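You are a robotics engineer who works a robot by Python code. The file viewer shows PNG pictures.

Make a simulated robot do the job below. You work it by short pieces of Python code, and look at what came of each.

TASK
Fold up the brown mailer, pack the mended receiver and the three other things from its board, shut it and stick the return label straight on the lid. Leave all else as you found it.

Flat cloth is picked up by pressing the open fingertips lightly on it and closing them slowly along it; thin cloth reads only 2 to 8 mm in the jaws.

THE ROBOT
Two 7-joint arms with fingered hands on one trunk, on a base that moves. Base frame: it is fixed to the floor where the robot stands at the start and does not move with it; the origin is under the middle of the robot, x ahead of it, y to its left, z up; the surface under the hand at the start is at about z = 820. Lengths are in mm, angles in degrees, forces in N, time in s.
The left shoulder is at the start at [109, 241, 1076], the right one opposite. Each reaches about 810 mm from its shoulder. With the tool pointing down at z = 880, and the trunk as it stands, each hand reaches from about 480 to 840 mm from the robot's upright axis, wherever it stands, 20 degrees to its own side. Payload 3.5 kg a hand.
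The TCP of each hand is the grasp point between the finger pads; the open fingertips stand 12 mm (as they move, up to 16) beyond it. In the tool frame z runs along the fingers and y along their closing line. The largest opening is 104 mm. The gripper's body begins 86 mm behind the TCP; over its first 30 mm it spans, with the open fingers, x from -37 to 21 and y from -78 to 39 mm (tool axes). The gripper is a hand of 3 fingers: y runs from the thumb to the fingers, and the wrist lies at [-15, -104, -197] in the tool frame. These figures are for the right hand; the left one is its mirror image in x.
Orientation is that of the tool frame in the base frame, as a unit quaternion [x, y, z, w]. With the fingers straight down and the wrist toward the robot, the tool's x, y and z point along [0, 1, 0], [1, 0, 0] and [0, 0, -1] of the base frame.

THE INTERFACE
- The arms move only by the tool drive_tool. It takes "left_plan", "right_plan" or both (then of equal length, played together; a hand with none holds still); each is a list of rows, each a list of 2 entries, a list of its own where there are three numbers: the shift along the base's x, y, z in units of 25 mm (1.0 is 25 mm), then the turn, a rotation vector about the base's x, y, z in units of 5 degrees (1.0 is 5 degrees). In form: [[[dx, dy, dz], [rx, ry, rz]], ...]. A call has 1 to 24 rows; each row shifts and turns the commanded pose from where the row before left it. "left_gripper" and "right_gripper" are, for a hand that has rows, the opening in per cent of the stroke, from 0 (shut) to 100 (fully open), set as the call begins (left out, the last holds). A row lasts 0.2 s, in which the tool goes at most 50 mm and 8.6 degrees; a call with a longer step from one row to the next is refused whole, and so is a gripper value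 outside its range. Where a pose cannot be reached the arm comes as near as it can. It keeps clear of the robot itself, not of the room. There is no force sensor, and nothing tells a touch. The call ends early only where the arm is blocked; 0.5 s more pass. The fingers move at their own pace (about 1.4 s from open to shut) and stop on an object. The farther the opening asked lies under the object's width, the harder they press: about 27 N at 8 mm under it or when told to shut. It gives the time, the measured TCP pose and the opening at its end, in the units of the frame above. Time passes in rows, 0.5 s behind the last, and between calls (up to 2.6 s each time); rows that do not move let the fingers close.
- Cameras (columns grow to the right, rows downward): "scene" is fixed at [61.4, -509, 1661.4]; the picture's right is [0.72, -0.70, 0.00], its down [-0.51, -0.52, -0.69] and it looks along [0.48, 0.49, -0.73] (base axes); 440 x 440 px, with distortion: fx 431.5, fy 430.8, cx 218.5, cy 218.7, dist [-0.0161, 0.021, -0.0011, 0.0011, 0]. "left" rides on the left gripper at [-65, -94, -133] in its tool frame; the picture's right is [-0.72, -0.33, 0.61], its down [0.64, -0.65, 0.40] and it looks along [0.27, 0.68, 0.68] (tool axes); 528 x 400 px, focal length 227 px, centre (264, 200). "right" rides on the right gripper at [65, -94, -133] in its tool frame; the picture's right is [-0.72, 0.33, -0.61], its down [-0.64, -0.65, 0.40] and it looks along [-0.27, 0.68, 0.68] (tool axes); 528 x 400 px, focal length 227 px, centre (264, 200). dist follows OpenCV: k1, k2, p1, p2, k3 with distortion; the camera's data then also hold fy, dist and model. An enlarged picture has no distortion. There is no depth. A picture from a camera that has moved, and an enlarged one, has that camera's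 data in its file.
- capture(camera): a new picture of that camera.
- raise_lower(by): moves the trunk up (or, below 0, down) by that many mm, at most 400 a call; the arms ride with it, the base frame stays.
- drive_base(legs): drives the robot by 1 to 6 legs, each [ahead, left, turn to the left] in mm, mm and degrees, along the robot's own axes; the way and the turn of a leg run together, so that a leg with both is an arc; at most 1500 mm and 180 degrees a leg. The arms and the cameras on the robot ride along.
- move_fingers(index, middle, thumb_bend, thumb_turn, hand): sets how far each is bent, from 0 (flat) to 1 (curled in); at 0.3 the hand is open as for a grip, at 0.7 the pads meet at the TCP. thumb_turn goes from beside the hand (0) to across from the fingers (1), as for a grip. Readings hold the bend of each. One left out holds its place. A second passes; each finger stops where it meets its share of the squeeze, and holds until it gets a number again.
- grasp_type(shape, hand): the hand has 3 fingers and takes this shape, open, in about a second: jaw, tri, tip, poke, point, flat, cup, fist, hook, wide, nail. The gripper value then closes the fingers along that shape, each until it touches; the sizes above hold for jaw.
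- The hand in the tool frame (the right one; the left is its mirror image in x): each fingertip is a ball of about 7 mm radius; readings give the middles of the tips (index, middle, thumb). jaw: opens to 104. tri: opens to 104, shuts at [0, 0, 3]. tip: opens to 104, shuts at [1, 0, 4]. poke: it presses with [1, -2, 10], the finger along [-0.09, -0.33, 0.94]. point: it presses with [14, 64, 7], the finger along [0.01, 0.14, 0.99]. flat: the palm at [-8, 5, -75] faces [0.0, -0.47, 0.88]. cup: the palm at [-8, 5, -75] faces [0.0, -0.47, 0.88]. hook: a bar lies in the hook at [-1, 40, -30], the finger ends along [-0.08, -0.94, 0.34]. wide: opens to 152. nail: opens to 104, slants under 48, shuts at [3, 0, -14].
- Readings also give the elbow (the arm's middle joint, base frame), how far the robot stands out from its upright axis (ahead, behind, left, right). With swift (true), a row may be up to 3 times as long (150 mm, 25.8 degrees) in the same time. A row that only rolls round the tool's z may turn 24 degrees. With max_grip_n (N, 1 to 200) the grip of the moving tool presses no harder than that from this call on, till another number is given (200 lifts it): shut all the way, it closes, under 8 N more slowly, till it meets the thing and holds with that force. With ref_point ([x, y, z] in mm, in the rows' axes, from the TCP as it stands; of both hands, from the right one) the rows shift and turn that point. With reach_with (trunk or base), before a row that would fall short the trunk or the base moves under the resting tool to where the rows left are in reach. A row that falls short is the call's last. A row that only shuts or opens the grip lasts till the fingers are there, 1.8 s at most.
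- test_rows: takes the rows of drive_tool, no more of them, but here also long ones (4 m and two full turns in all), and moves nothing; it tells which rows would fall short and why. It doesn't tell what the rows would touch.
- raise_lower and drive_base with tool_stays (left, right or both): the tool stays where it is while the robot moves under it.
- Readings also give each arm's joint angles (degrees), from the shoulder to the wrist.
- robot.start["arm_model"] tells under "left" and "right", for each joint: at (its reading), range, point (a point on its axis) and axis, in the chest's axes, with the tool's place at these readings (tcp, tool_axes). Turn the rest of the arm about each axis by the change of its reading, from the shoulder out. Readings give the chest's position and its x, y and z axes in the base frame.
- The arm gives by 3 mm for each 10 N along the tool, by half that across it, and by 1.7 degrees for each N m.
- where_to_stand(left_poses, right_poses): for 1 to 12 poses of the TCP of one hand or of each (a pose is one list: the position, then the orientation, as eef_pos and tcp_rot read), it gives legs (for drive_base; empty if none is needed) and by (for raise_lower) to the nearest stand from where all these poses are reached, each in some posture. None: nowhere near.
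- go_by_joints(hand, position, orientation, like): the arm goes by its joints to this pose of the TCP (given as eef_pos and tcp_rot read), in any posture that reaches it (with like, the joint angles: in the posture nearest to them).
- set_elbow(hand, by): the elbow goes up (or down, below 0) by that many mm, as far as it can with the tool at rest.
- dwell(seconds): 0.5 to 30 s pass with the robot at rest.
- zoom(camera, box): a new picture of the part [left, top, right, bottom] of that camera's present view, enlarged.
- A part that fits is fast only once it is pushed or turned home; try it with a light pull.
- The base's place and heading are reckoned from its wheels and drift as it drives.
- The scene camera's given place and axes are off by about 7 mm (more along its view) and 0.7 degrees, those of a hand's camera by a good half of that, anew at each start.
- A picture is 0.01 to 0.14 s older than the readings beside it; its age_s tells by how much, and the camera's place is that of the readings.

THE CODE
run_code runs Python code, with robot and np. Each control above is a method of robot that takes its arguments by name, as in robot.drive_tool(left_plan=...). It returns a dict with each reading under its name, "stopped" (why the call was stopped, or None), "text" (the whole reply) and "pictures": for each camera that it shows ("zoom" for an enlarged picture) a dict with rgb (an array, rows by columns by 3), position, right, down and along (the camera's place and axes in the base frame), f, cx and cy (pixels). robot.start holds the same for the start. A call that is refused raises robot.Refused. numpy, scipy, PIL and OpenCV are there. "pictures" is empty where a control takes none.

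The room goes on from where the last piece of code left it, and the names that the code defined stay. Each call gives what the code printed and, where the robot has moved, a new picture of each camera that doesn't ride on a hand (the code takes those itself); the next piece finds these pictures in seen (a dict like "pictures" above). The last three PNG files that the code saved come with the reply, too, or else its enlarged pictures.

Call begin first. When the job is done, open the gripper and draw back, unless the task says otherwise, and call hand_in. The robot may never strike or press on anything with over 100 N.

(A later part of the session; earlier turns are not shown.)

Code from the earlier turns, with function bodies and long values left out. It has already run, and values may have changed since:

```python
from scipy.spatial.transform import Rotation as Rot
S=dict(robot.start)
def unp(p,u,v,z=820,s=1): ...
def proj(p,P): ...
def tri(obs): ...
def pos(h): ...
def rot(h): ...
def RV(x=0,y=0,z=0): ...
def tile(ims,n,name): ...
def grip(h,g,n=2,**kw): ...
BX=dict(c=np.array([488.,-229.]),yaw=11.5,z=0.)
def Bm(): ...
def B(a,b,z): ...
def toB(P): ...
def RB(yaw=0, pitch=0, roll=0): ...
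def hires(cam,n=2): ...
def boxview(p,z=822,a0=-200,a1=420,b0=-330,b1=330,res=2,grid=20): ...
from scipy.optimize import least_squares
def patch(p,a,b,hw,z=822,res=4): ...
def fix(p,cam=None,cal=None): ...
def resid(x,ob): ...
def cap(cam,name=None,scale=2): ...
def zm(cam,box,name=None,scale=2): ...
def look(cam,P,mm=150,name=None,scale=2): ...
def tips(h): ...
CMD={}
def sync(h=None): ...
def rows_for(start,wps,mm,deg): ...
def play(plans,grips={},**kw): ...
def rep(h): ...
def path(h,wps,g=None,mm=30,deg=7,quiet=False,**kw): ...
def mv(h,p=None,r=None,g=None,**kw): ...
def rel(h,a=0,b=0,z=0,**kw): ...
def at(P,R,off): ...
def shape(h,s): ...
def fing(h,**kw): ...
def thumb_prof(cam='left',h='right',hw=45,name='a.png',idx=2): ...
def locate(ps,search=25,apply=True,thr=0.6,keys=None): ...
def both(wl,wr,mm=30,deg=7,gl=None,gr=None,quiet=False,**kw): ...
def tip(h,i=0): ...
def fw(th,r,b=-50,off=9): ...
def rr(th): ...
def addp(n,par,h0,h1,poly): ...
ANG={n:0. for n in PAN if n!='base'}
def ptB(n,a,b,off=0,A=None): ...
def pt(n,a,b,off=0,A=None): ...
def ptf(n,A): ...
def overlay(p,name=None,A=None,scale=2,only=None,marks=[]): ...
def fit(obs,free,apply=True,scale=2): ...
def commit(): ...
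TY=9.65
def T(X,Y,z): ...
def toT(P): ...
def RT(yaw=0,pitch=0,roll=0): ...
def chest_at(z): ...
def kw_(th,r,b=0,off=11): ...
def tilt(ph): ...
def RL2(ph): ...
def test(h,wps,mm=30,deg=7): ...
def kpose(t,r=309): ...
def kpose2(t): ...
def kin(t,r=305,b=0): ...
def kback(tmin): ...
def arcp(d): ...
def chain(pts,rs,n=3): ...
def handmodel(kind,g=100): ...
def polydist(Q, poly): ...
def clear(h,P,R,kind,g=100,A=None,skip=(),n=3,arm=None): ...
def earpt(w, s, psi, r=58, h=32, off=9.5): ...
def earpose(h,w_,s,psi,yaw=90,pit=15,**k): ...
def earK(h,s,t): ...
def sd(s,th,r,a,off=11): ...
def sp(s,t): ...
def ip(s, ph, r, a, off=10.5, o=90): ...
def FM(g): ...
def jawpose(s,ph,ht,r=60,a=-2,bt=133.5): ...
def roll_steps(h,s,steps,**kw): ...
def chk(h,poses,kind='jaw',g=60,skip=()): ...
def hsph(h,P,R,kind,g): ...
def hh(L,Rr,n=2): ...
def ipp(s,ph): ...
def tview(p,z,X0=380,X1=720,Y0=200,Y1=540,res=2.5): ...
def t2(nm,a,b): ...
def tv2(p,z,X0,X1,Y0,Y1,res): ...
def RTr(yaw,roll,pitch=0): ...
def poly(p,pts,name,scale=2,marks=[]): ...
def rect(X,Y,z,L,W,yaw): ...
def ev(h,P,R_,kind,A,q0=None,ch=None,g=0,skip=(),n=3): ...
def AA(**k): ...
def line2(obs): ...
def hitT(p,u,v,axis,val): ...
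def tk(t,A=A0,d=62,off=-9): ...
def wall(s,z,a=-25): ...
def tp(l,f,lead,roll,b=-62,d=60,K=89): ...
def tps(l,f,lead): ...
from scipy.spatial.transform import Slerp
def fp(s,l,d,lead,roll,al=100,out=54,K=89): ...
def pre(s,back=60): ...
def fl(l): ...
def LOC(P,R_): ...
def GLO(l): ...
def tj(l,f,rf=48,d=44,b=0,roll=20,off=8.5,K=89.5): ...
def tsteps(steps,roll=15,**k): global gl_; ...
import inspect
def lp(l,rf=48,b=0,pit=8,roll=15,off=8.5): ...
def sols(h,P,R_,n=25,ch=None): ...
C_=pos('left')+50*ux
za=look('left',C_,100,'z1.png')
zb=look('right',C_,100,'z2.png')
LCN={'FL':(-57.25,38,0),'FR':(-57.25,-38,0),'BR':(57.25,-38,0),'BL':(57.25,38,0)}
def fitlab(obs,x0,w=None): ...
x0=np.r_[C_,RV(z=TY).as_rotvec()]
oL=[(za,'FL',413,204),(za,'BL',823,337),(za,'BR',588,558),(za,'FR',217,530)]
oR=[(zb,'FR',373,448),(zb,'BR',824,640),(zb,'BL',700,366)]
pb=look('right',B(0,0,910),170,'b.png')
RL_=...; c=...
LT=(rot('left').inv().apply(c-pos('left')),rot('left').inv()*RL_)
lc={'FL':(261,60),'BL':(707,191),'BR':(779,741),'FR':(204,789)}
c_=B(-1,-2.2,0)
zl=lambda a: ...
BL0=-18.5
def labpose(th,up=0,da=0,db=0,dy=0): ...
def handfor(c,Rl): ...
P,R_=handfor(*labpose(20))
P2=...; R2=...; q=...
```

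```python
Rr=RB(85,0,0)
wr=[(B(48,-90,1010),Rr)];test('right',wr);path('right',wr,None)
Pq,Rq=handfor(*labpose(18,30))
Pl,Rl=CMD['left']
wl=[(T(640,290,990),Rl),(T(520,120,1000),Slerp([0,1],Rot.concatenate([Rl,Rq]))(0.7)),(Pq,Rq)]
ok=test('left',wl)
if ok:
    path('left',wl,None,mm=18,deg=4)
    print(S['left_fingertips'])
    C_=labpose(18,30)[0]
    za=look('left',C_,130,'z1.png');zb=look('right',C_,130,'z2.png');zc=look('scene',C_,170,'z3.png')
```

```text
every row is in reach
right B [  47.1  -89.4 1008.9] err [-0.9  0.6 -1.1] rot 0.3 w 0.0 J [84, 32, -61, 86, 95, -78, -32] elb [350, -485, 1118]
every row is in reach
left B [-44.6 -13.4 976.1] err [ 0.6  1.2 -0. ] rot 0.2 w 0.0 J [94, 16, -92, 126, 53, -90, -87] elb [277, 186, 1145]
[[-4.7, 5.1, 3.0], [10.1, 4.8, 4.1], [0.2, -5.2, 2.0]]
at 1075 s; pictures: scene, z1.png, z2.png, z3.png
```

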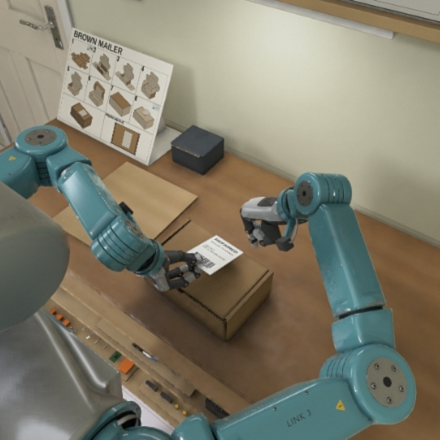

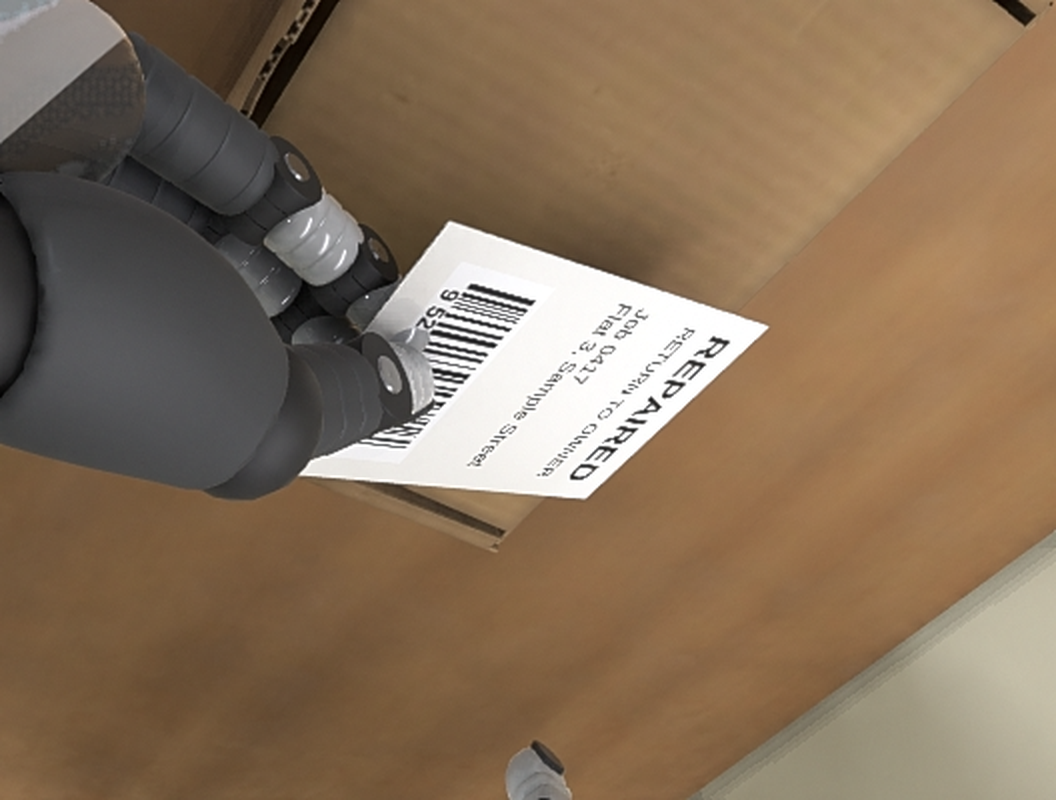

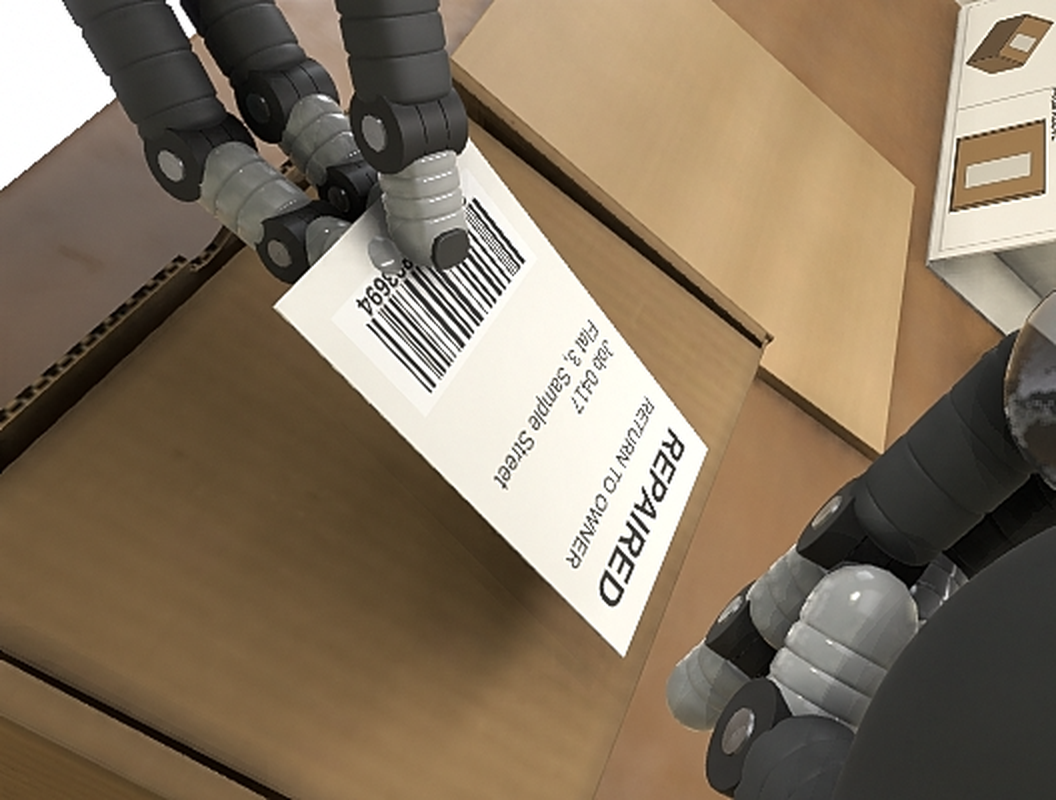

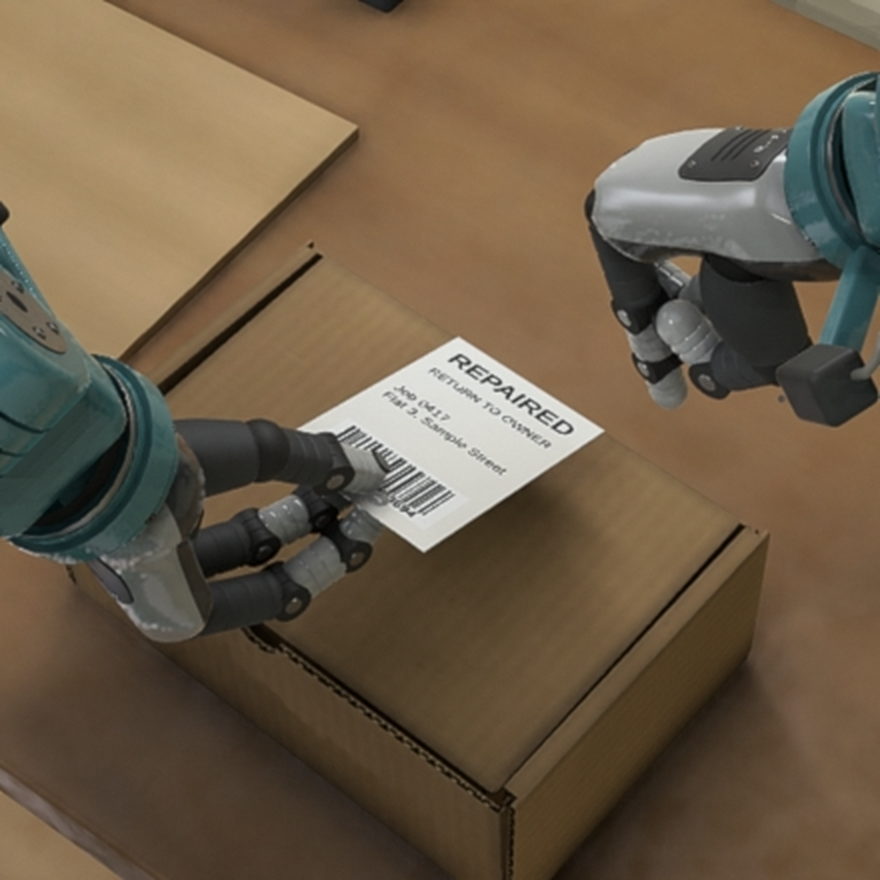

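```python
x0=np.r_[C_,labpose(18,30)[1].as_rotvec()]
oL=[(za,'FL',450,221),(za,'BL',769,326),(za,'BR',585,499)]
oR=[(zb,'FR',273,307),(zb,'BR',624,657),(zb,'BL',708,449)]
oS=[(zc,'BL',459,336),(zc,'BR',604,430),(zc,'FR',424,552)]
def showlab(c,RL_):
    print('c',np.round(toB(c),1),'ypr',np.round((Bm().inv()*RL_).as_euler('ZYX',degrees=True),1),{k:np.round(toB(c+RL_.apply(v)),1).tolist() for k,v in LCN.items()})
for o in (oL,oR,oS,oL+oR):
    c,RL_=fitlab(o,x0);showlab(c,RL_)
print('in tool',np.round(rot('left').inv().apply(c-pos('left')),1), LT[0], np.degrees((LT[1].inv()*rot('left').inv()*RL_).as_rotvec()))
# lid edges in the same pictures
def onlid(p,u,v):
    z=910
    for _ in range(3):
        X=toB(unp(p,u,v,z=z,s=2));z=zl(X[0])
    return np.round(X,1)
print('left: BL',onlid(za,1026,26),'BR',onlid(za,503,540))
print('right: BL',onlid(zb,763,350),'back edge',onlid(zb,597,799),'front edge',onlid(zb,0,473),onlid(zb,245,247),'right edge',onlid(zb,0,648),onlid(zb,290,796))
print('scene: BL',onlid(zc,323,257),'BR',onlid(zc,738,524),'FR',onlid(zc,497,793),'left edge',onlid(zc,165,394))
print('tri BL',toB(tri([(za,1026,26,2),(zb,763,350,2)])[0]),tri([(za,1026,26,2),(zb,763,350,2),(pb,707,191,2)]),toB(tri([(za,503,540,2),(pb,779,741,2)])[0]))
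```

```text
res [0. 0. 0.]
c [  0.8 -14.6 962.2] ypr [-0.3 17.9 -0.3] {'FL': [-53.5, 23.7, 979.6], 'FR': [-53.8, -52.3, 980.0], 'BR': [55.1, -52.8, 944.7], 'BL': [55.4, 23.2, 944.4]}
res [0. 0. 0.]
c [  3.8 -16.7 962. ] ypr [-0.1 17.5  0.2] {'FL': [-50.7, 21.4, 979.3], 'FR': [-50.9, -54.6, 979.1], 'BR': [58.4, -54.8, 944.7], 'BL': [58.6, 21.2, 944.9]}
res [0. 0. 0.]
c [  6.7 -16.4 955.2] ypr [-0.2 17.3  0.5] {'FL': [-47.7, 21.8, 972.6], 'FR': [-48.2, -54.2, 971.9], 'BR': [61.1, -54.6, 937.9], 'BL': [61.6, 21.4, 938.5]}
res [0.7 0.8 1.2 0.5 0.9 1.4]
c [  3.4 -15.7 959.8] ypr [-0.2 17.1 -0.4] {'FL': [-51.3, 22.5, 976.3], 'FR': [-51.4, -53.5, 976.8], 'BR': [58.1, -53.9, 943.2], 'BL': [58.2, 22.1, 942.7]}
in tool [-10.4  -2.3  49.6] [-8.9 -2.5 49.9] [-0.3 -0.8 -0.2]
left: BL [ 74.8 117.4 912.2] BR [  76.8 -112.4  912.3]
right: BL [ 79.1 116.1 912.3] back edge [ 80.5 -75.9 912.4] front edge [-76.9 -79.4 907.3] [-76.4   9.2 907.4] right edge [ -53.4 -110.4  908.1] [  10.9 -110.2  910.1]
scene: BL [ 75.9 111.8 912.2] BR [  74.3 -113.3  912.2] FR [ -78.4 -114.   907.3] left edge [-22.8 112.2 909.1]
tri BL [ 79.3 118.5 909.3] (array([508. ,  38.2, 908.7]), [1.4, 1.5, 1.3]) [  76.6 -112.2  912.5]
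at 1075 s; pictures: none, as the robot has not moved
```

```python
Pq,Rq=handfor(*labpose(18,1.5,db=-2,dy=0.3))
mv('left',Pq,Rq,mm=7)
mv('right',B(49,-19,950),Rr,mm=20)
print(S['left_fingertips'],S['right_fingertips'],[np.round(toB(t),1) for t in tips('right')])
C_=labpose(18,1.5)[0]
za=look('left',C_,130,'z1.png');zb=look('right',C_,110,'z2.png');zc=look('scene',C_,130,'z3.png')
```

```text
left B [-44.8 -15.8 946.3] err [ 0.3  1.4 -1.3] rot 0.3 w 0.0 J [91, 16, -95, 125, 48, -88, -86] elb [274, 184, 1129]
right B [ 48.9 -19.9 948.8] err [-0.1 -0.9 -1.2] rot 0.4 w 0.0 J [81, 22, -67, 81, 88, -70, -30] elb [355, -437, 1095]
[[-4.7, 5.1, 3.0], [10.1, 4.8, 4.1], [0.2, -5.2, 2.0]] [[2.0, 1.5, 2.8], [-9.6, -2.9, -47.0], [6.0, -3.2, -40.8]] [array([ 47. , -18.2, 946. ]), array([ 58.4, -23.6, 995.8]), array([ 42.8, -22.5, 989.6])]
at 1078 s; pictures: scene, z1.png, z2.png, z3.png
```

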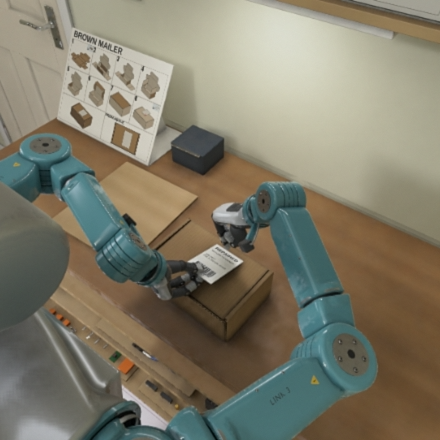

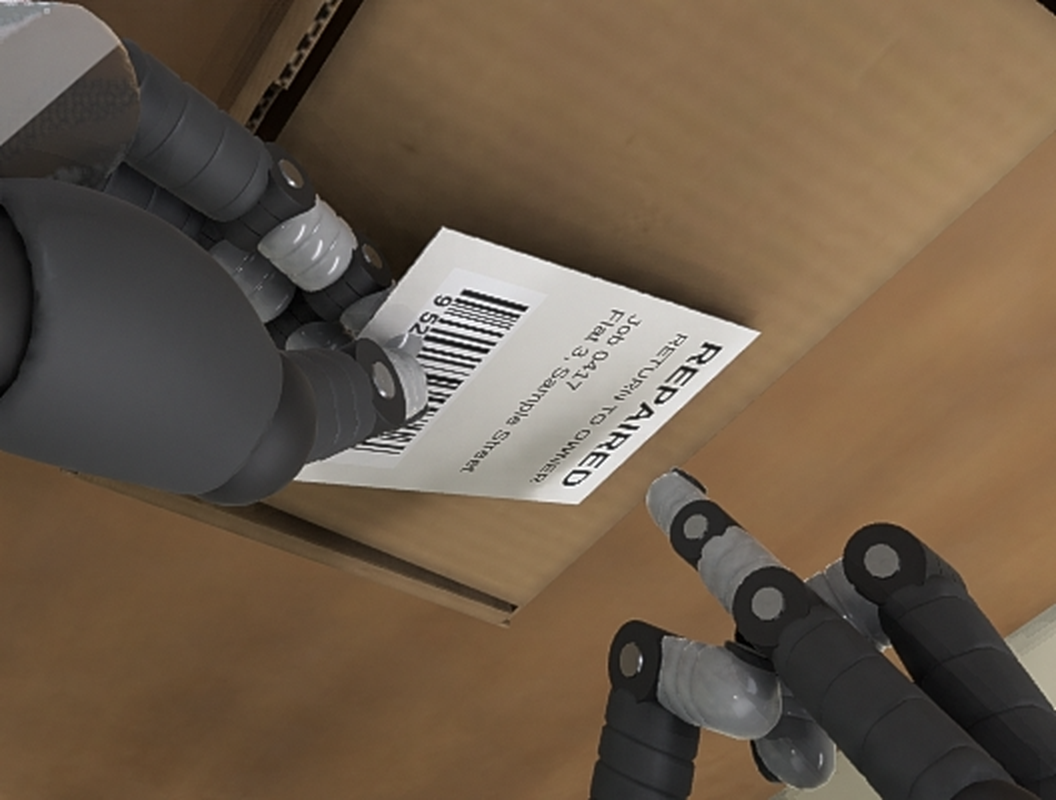

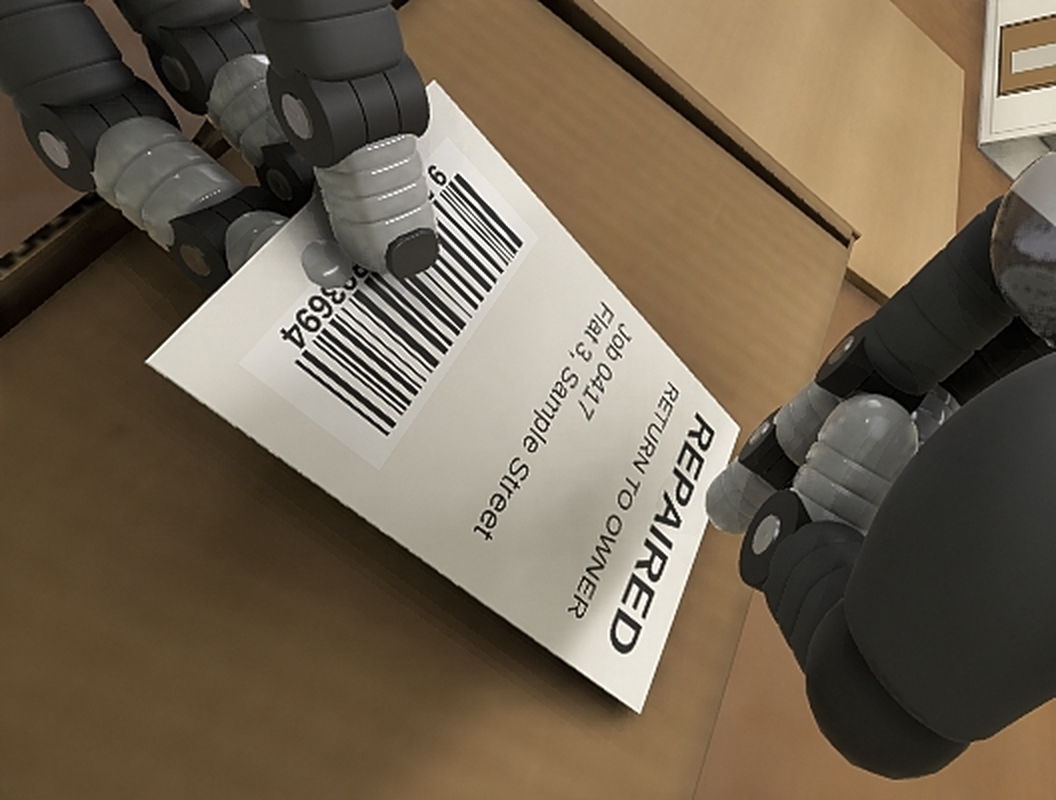

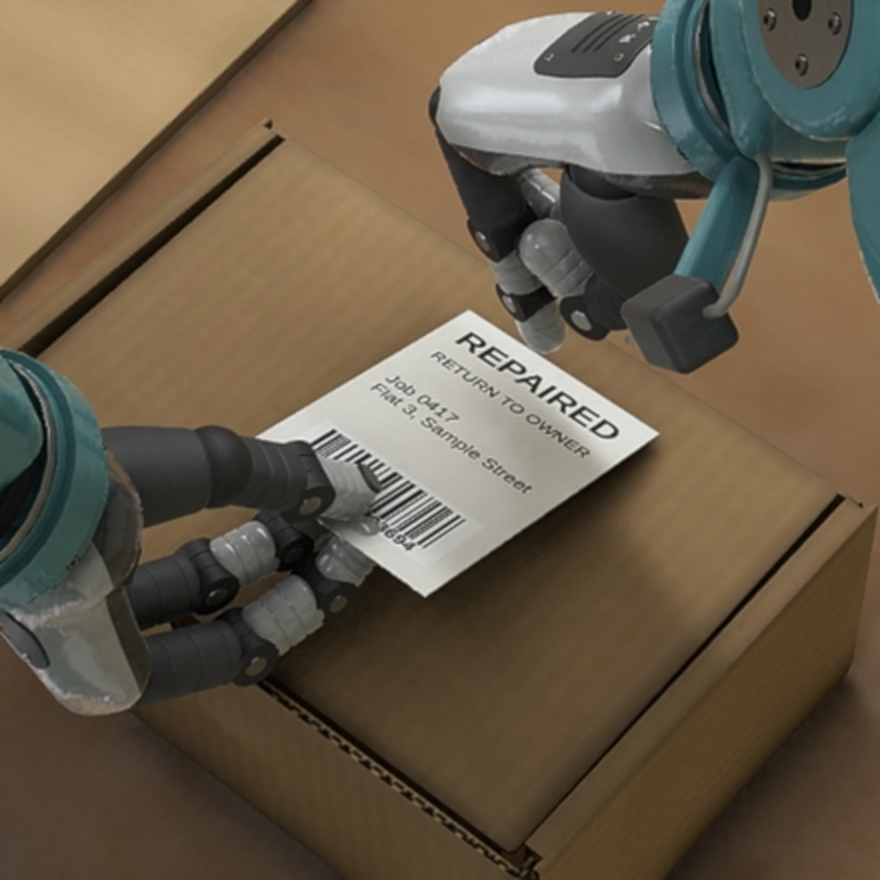

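```python
x0=np.r_[C_,labpose(18,1.5)[1].as_rotvec()]
oL=[(za,'FL',443,227),(za,'BL',761,332),(za,'BR',579,504)]
oR=[(zb,'FR',145,361),(zb,'BR',640,714),(zb,'BL',740,428),(zb,'FL',434,80)]
for o in (oL,oR,oL+oR):
    c,RL_=fitlab(o,x0);showlab(c,RL_)
print('right: BL',onlid(zb,849,247),'back edge',onlid(zb,690,799),'front',onlid(zb,0,339),onlid(zb,140,228))
print('left: back',onlid(za,1055,135),onlid(za,517,614))
Pq,Rq=handfor(*labpose(18,-0.5,db=-2,dy=0.3))
mv('left',Pq,Rq,mm=2)
mv('right',B(50.5,-19,932),Rr,mm=6)
mv('right',B(50.5,-19,926),Rr,mm=2)
print(S['left_fingertips'],S['right_fingertips'],[np.round(toB(t),1) for t in tips('right')])
za=look('left',C_,130,'z1.png');zb=look('right',C_,110,'z2.png');zc=look('scene',C_,130,'z3.png')
```

```text
res [0. 0. 0.]
c [  0.8 -17.2 932.6] ypr [-0.2 17.7 -0.5] {'FL': [-53.7, 21.0, 949.7], 'FR': [-53.8, -55.0, 950.3], 'BR': [55.3, -55.3, 915.5], 'BL': [55.4, 20.6, 914.9]}
res [0.  0.1 0.2 0.1]
c [  4.6 -19.9 934.6] ypr [-0.2 17.7  0. ] {'FL': [-49.8, 18.3, 952.0], 'FR': [-50.0, -57.7, 952.0], 'BR': [59.0, -58.0, 917.2], 'BL': [59.3, 18.0, 917.2]}
res [1.9 1.7 1.3 0.3 2.2 2.  1.8]
c [  3.9 -18.3 930.8] ypr [-0.4 17.2 -0.3] {'FL': [-50.6, 20.1, 947.5], 'FR': [-51.0, -55.9, 947.9], 'BR': [58.4, -56.6, 914.2], 'BL': [58.8, 19.4, 913.7]}
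right: BL [ 79.6 116.8 912.3] back edge [ 80.  -67.2 912.4] front [-76.2 -50.3 907.4] [-75.5 -19.7 907.4]
left: back [ 75.9  98.7 912.2] [  76.  -112.   912.2]
left B [-45.2 -15.2 944.9] err [-0.   1.9 -0.7] rot 0.4 w 0.0 J [91, 16, -95, 125, 48, -88, -86] elb [277, 185, 1126]
right B [ 49.  -20.3 930.8] err [-1.5 -1.3 -1.2] rot 0.3 w 0.0 J [79, 22, -67, 80, 88, -69, -31] elb [351, -436, 1083]
right B [ 49.5 -20.6 924.9] err [-1.  -1.6 -1.1] rot 0.4 w 0.0 J [78, 22, -67, 80, 88, -68, -31] elb [353, -436, 1082]
[[-5.3, 6.1, 3.1], [10.1, 4.8, 4.1], [0.2, -5.2, 2.0]] [[1.7, 0.1, 3.0], [-9.6, -2.9, -47.0], [6.0, -3.2, -40.8]] [array([ 47.8, -20.3, 921.9]), array([ 59. , -24.5, 971.9]), array([ 43.4, -23.3, 965.7])]
at 1081 s; pictures: scene, z1.png, z2.png, z3.png
```

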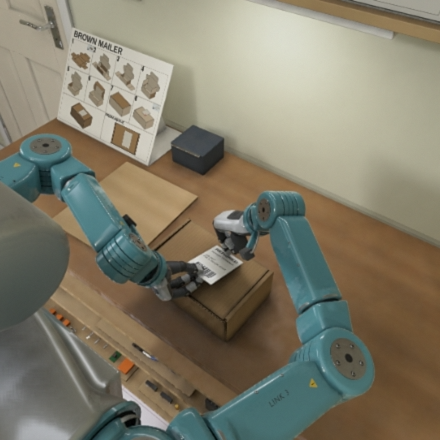

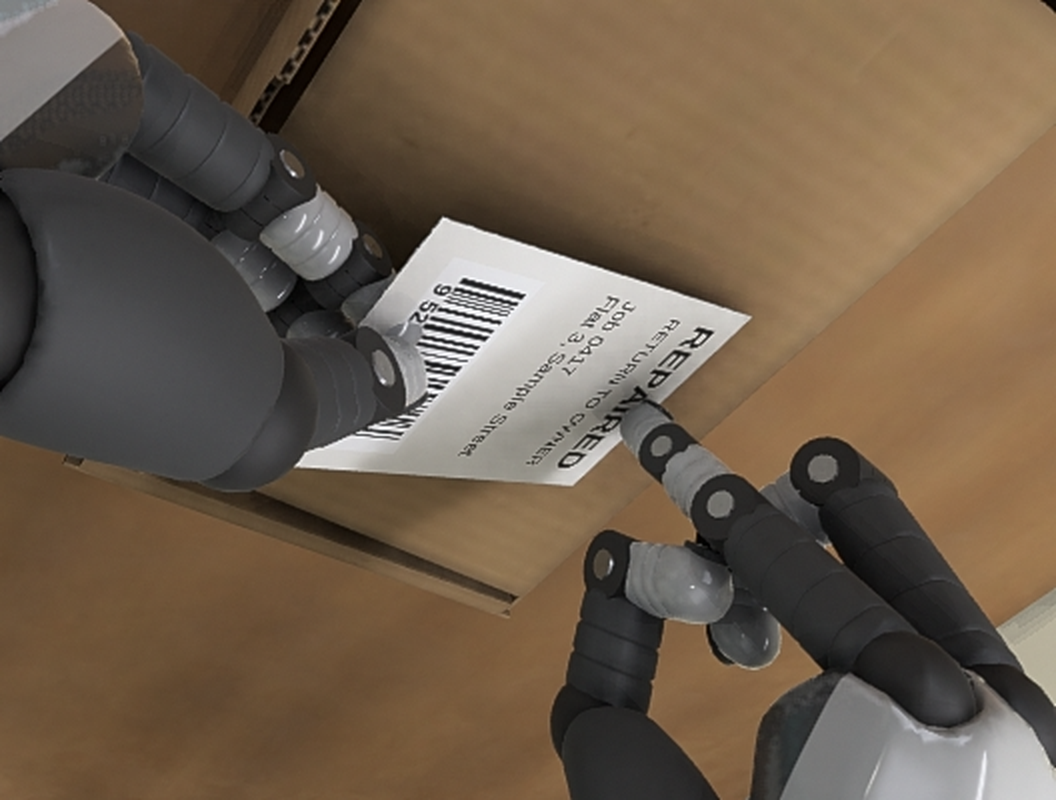

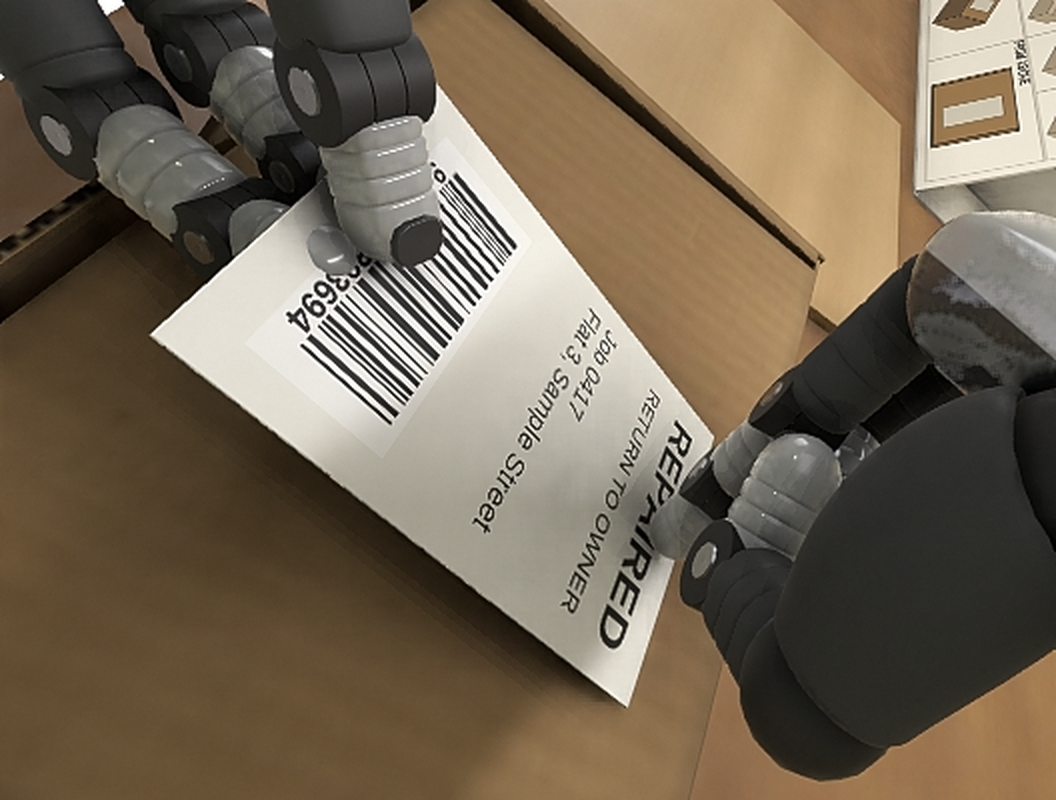

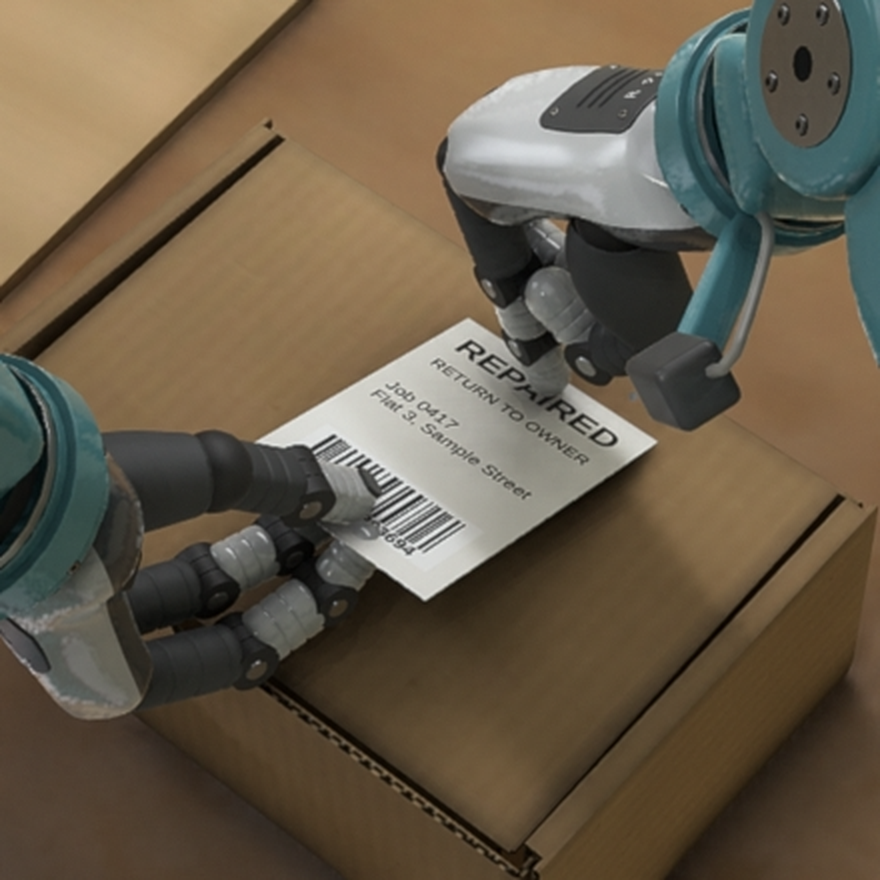

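```python
mv('right',B(50.5,-19,924.8),Rr,mm=2)
fing('left',thumb_bend=0.55)
print([np.round(toB(t),1) for t in tips('left')],[np.round(toB(t),1) for t in tips('right')])
za=look('left',C_,130,'z1.png');zb=look('right',C_,110,'z2.png');zc=look('scene',C_,130,'z3.png')
```

```text
right B [ 49.6 -20.1 924.7] err [-0.9 -1.1 -0.1] rot 0.3 w 0.0 J [78, 22, -67, 80, 87, -68, -32] elb [351, -435, 1081]
left [0.7, 0.7, 0.58, 1.0] [[-6.5, 6.6, 4.4], [9.6, 6.2, 3.9], [1.6, -25.4, 3.1]]
[array([-42.3,  -9.7, 936.9]), array([-46.6, -25.2, 938.1]), array([-33.9, -19.1, 967.5])] [array([ 48. , -19.9, 921.8]), array([ 59.2, -24.1, 971.8]), array([ 43.6, -22.9, 965.6])]
at 1082 s; pictures: scene, z1.png, z2.png, z3.png
```

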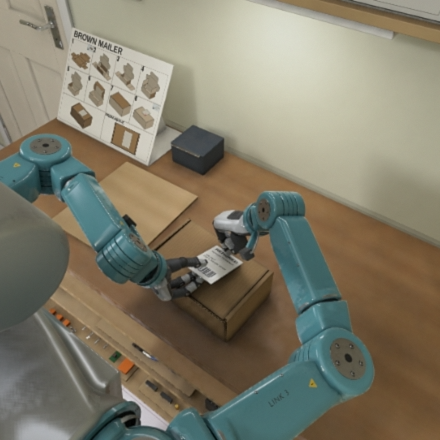

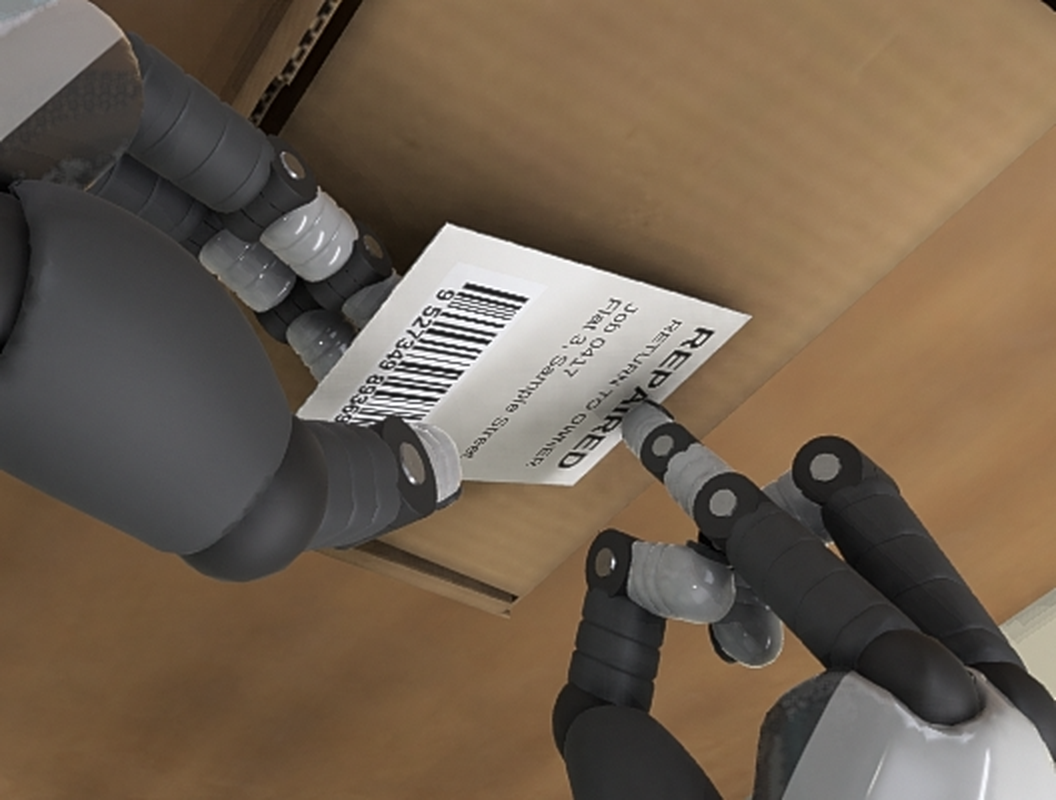

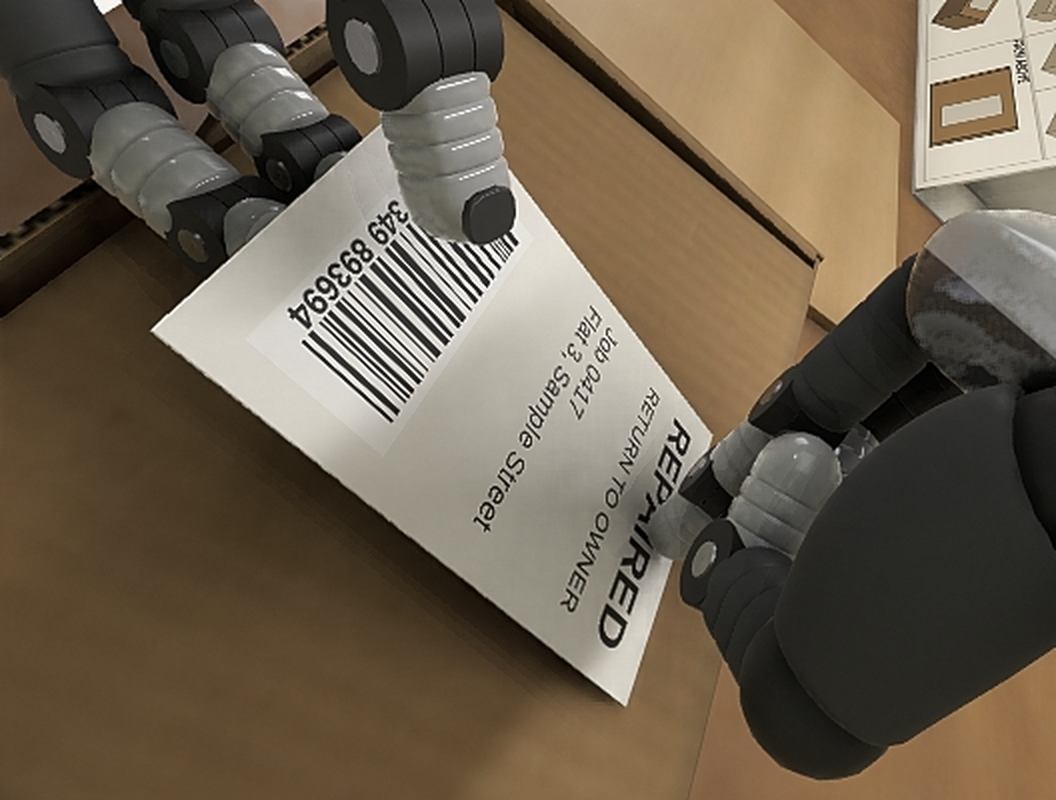

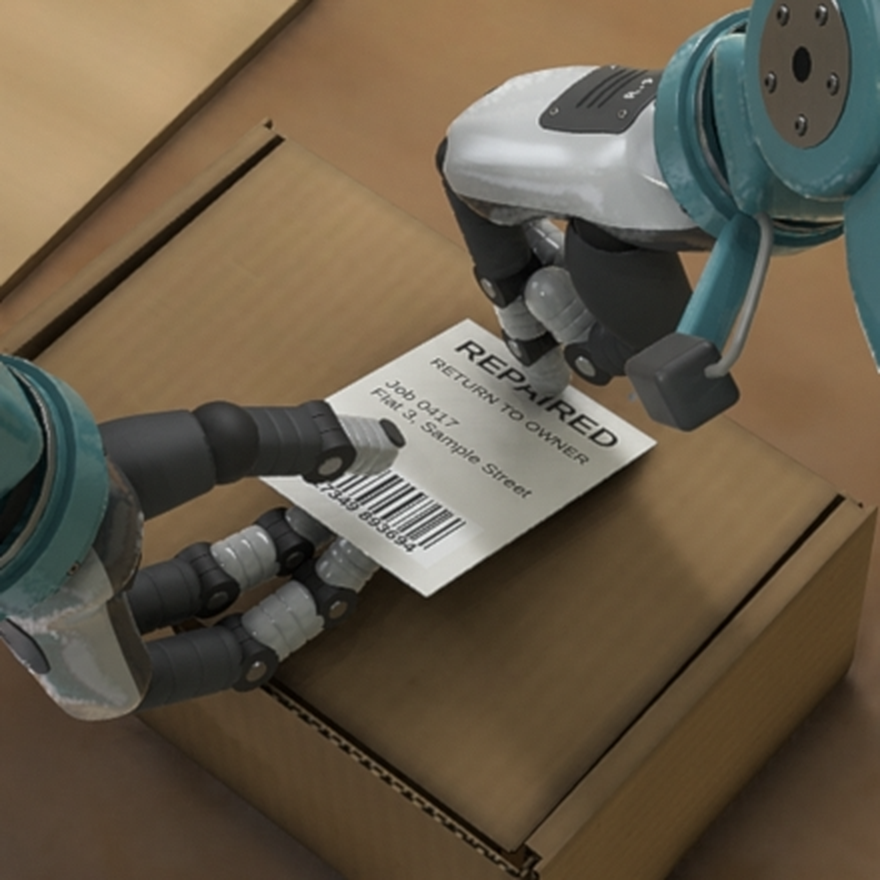

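```python
tp_=np.array(S['left_fingertips']);fm=(tp_[0]+tp_[1])/2
Pc,Rc=CMD['left'];F0=toB(Pc+Rc.apply(fm));print(F0)
wl=[];wr=[];q=None
for s in [.25,.5,.75,1]:
    R2=Rc*RV(x=-22*s);Fm=F0+np.array([-2.5*s,0,(924.5-F0[2])*s**1.3]);P2=B(*Fm)-R2.apply(fm);wl.append((P2,R2));wr.append((B(50.5,-19,924.8-1.6*s**1.3),Rr))
    q,st=ev('left',P2,R2,'jaw',ANG,q0=q,g=0);print(np.round(Fm,1),np.round(q),st,hh((P2,R2,'jaw',40),(*wr[-1],'poke',0)))
test('left',wl)
both(wl,wr,mm=3,deg=2.5)
print([np.round(toB(t),1) for t in tips('left')],[np.round(toB(t),1) for t in tips('right')])
za=look('left',C_,130,'z1.png');zb=look('right',C_,110,'z2.png');zc=look('scene',C_,130,'z3.png')
```

```text
[-44.1 -19.3 938.2]
[-44.7 -19.3 936. ] [ 97.  14. -97. 121.  58. -83. -87.] e 0 m 23 elb [280, 178, 1157] | middle-F 8 middle-lid 12 middle-tuck 13 Lthumb-Rthumb 59 Lthumb-Rindex 67
[-45.4 -19.3 932.6] [100.  14. -98. 117.  66. -80. -90.] e 0 m 27 elb [281, 175, 1171] | middle-F 9 middle-lid 12 index-lid 12 Lthumb-Rthumb 56 Lthumb-Rindex 66
[-46.  -19.3 928.8] [101.  13. -98. 113.  74. -79. -95.] e 0 m 31 elb [282, 172, 1177] | middle-F 10 index-lid 10 middle-lid 10 Lthumb-Rthumb 53 Lthumb-Rindex 63
[-46.6 -19.3 924.5] [ 101.   12.  -97.  108.   81.  -79. -100.] e 0 m 35 elb [283, 167, 1178] | index-lid 7 middle-lid 7 middle-F 9 Lthumb-Rthumb 50 Lthumb-Rindex 61
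every row is in reach
left B [-44.7 -16.  931.2] err [ 0.1  1.9 -0.7] rot 0.4 w 16.6 J [92, 13, -88, 109, 74, -88, -102] elb [283, 171, 1136]
right B [ 50.5 -19.3 921.4] err [ 0.  -0.3 -1.8] rot 0.4 w 0.0 J [78, 22, -67, 80, 87, -68, -32] elb [351, -438, 1078]
[array([-44.4,  -9.6, 923.2]), array([-48.6, -25.1, 924.3]), array([-26.3, -24.1, 948.7])] [array([ 48.6, -20.6, 919. ]), array([ 60. , -23.2, 968.4]), array([ 44.4, -22. , 962.2])]
at 1085 s; pictures: scene, z1.png, z2.png, z3.png
```

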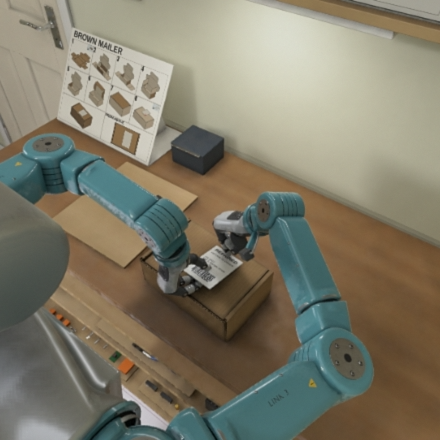

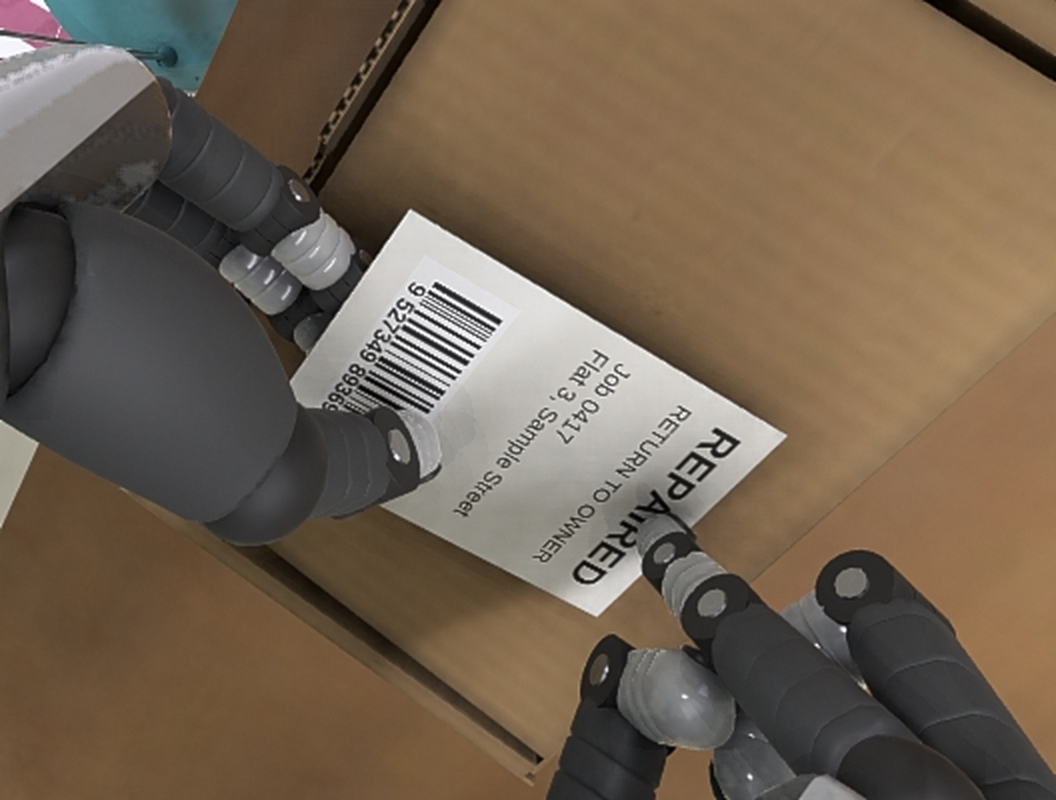

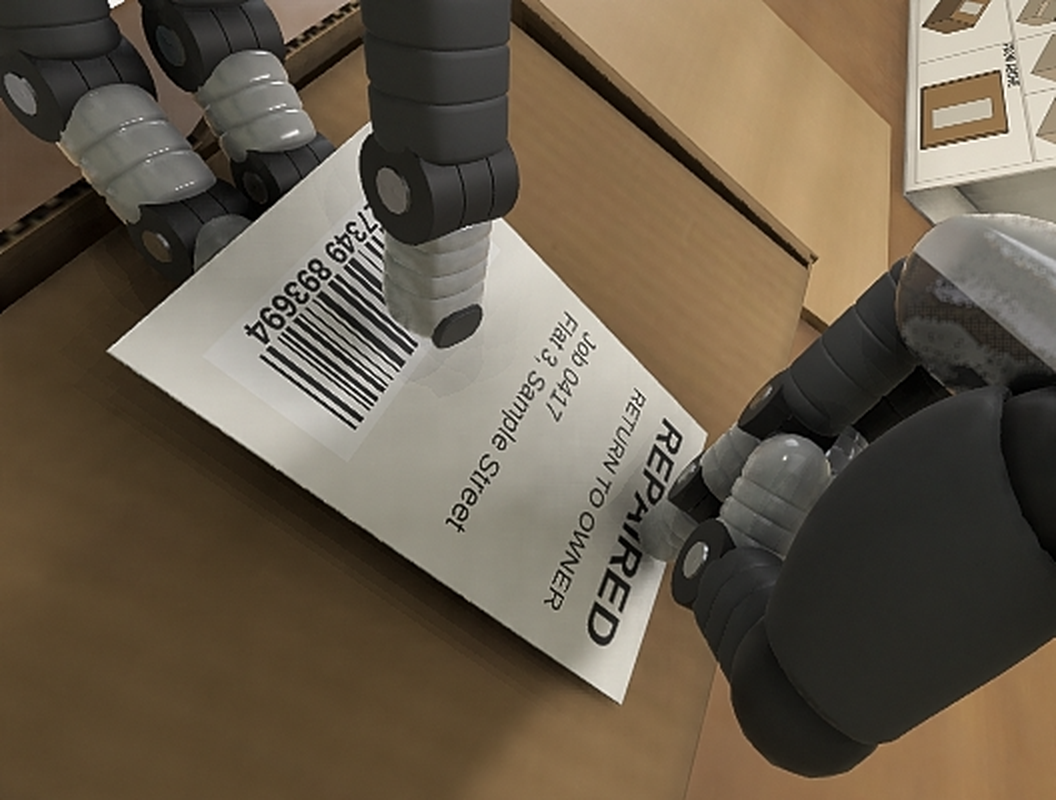

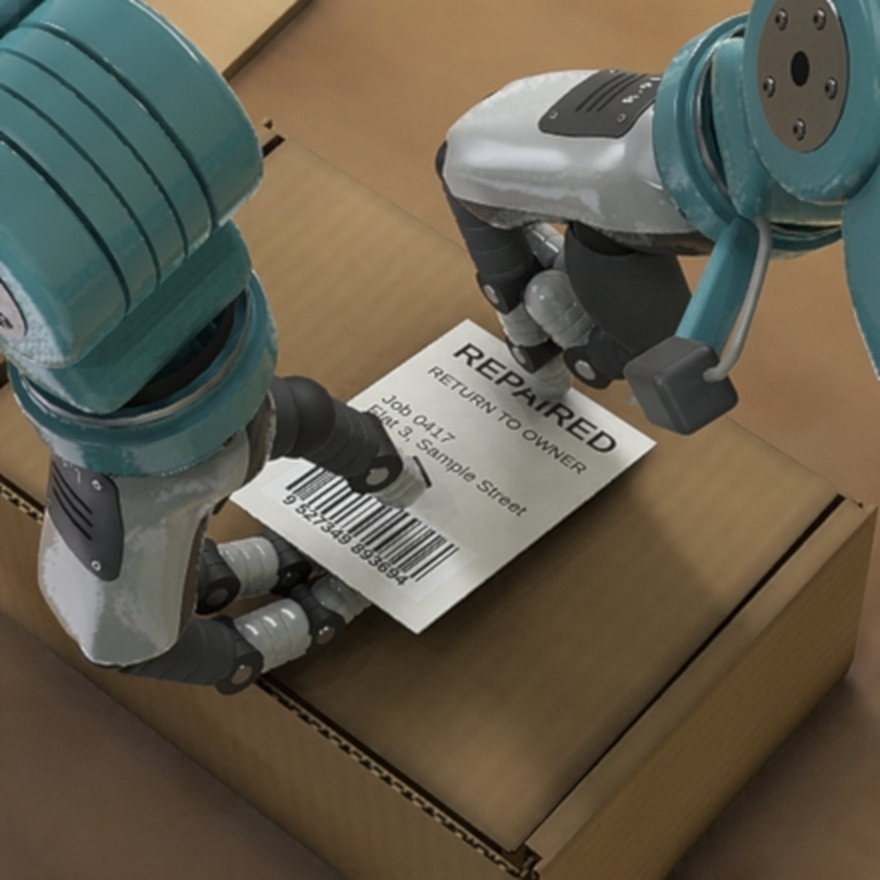

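```python
R2=CMD['left'][1]
wl=[];wr=[];q=None
for (a,z,zr) in [(-48,921,922.9),(-56,921,922.6),(-64,921,922.2),(-72,921.5,922)]:
    P2=B(a,-19.3,z)-R2.apply(fm);wl.append((P2,R2));wr.append((B(50.5,-19,zr),Rr))
    q,st=ev('left',P2,R2,'jaw',ANG,q0=q,g=0);print(a,np.round(q),st)
both(wl,wr,mm=2,deg=2.5)
print([np.round(toB(t),1) for t in tips('left')],[np.round(toB(t),1) for t in tips('right')])
za=look('left',C_,130,'z1.png');zb=look('right',B(0,-20,912),110,'z2.png');zc=look('scene',C_,130,'z3.png')
```

```text
-48 [  97.   12.  -94.  108.   78.  -82. -100.] e 0 m 33 elb [283, 168, 1161] | index-lid 3 middle-lid 3 middle-F 5
-56 [100.  12. -97. 110.  79. -80. -98.] e 0 m 34 elb [284, 168, 1172] | index-lid 3 middle-lid 3 middle-F 4
-64 [101.  12. -98. 112.  80. -79. -96.] e 0 m 32 elb [284, 167, 1177] | middle-F 2 index-lid 4 middle-lid 4
-72 [101.  12. -98. 113.  80. -79. -94.] e 0 m 31 elb [284, 167, 1180] | index-F 3 middle-F 3 index-lid 4
left B [-68.6 -17.9 927.6] err [ 1.6 -0.  -1.3] rot 0.3 w 18.2 J [91, 13, -89, 114, 73, -89, -97] elb [279, 171, 1133]
right B [ 50.6 -20.1 922.9] err [ 0.1 -1.1  0.9] rot 0.4 w 0.0 J [78, 22, -67, 80, 87, -68, -32] elb [353, -437, 1082]
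[array([-67.9, -12. , 920.9]), array([-70.7, -28.9, 921.3]), array([-49.2, -25.4, 945.3])] [array([ 49.2, -17.9, 919.5]), array([ 60. , -24. , 969.9]), array([ 44.4, -22.8, 963.7])]
at 1089 s; pictures: scene, z1.png, z2.png, z3.png
```

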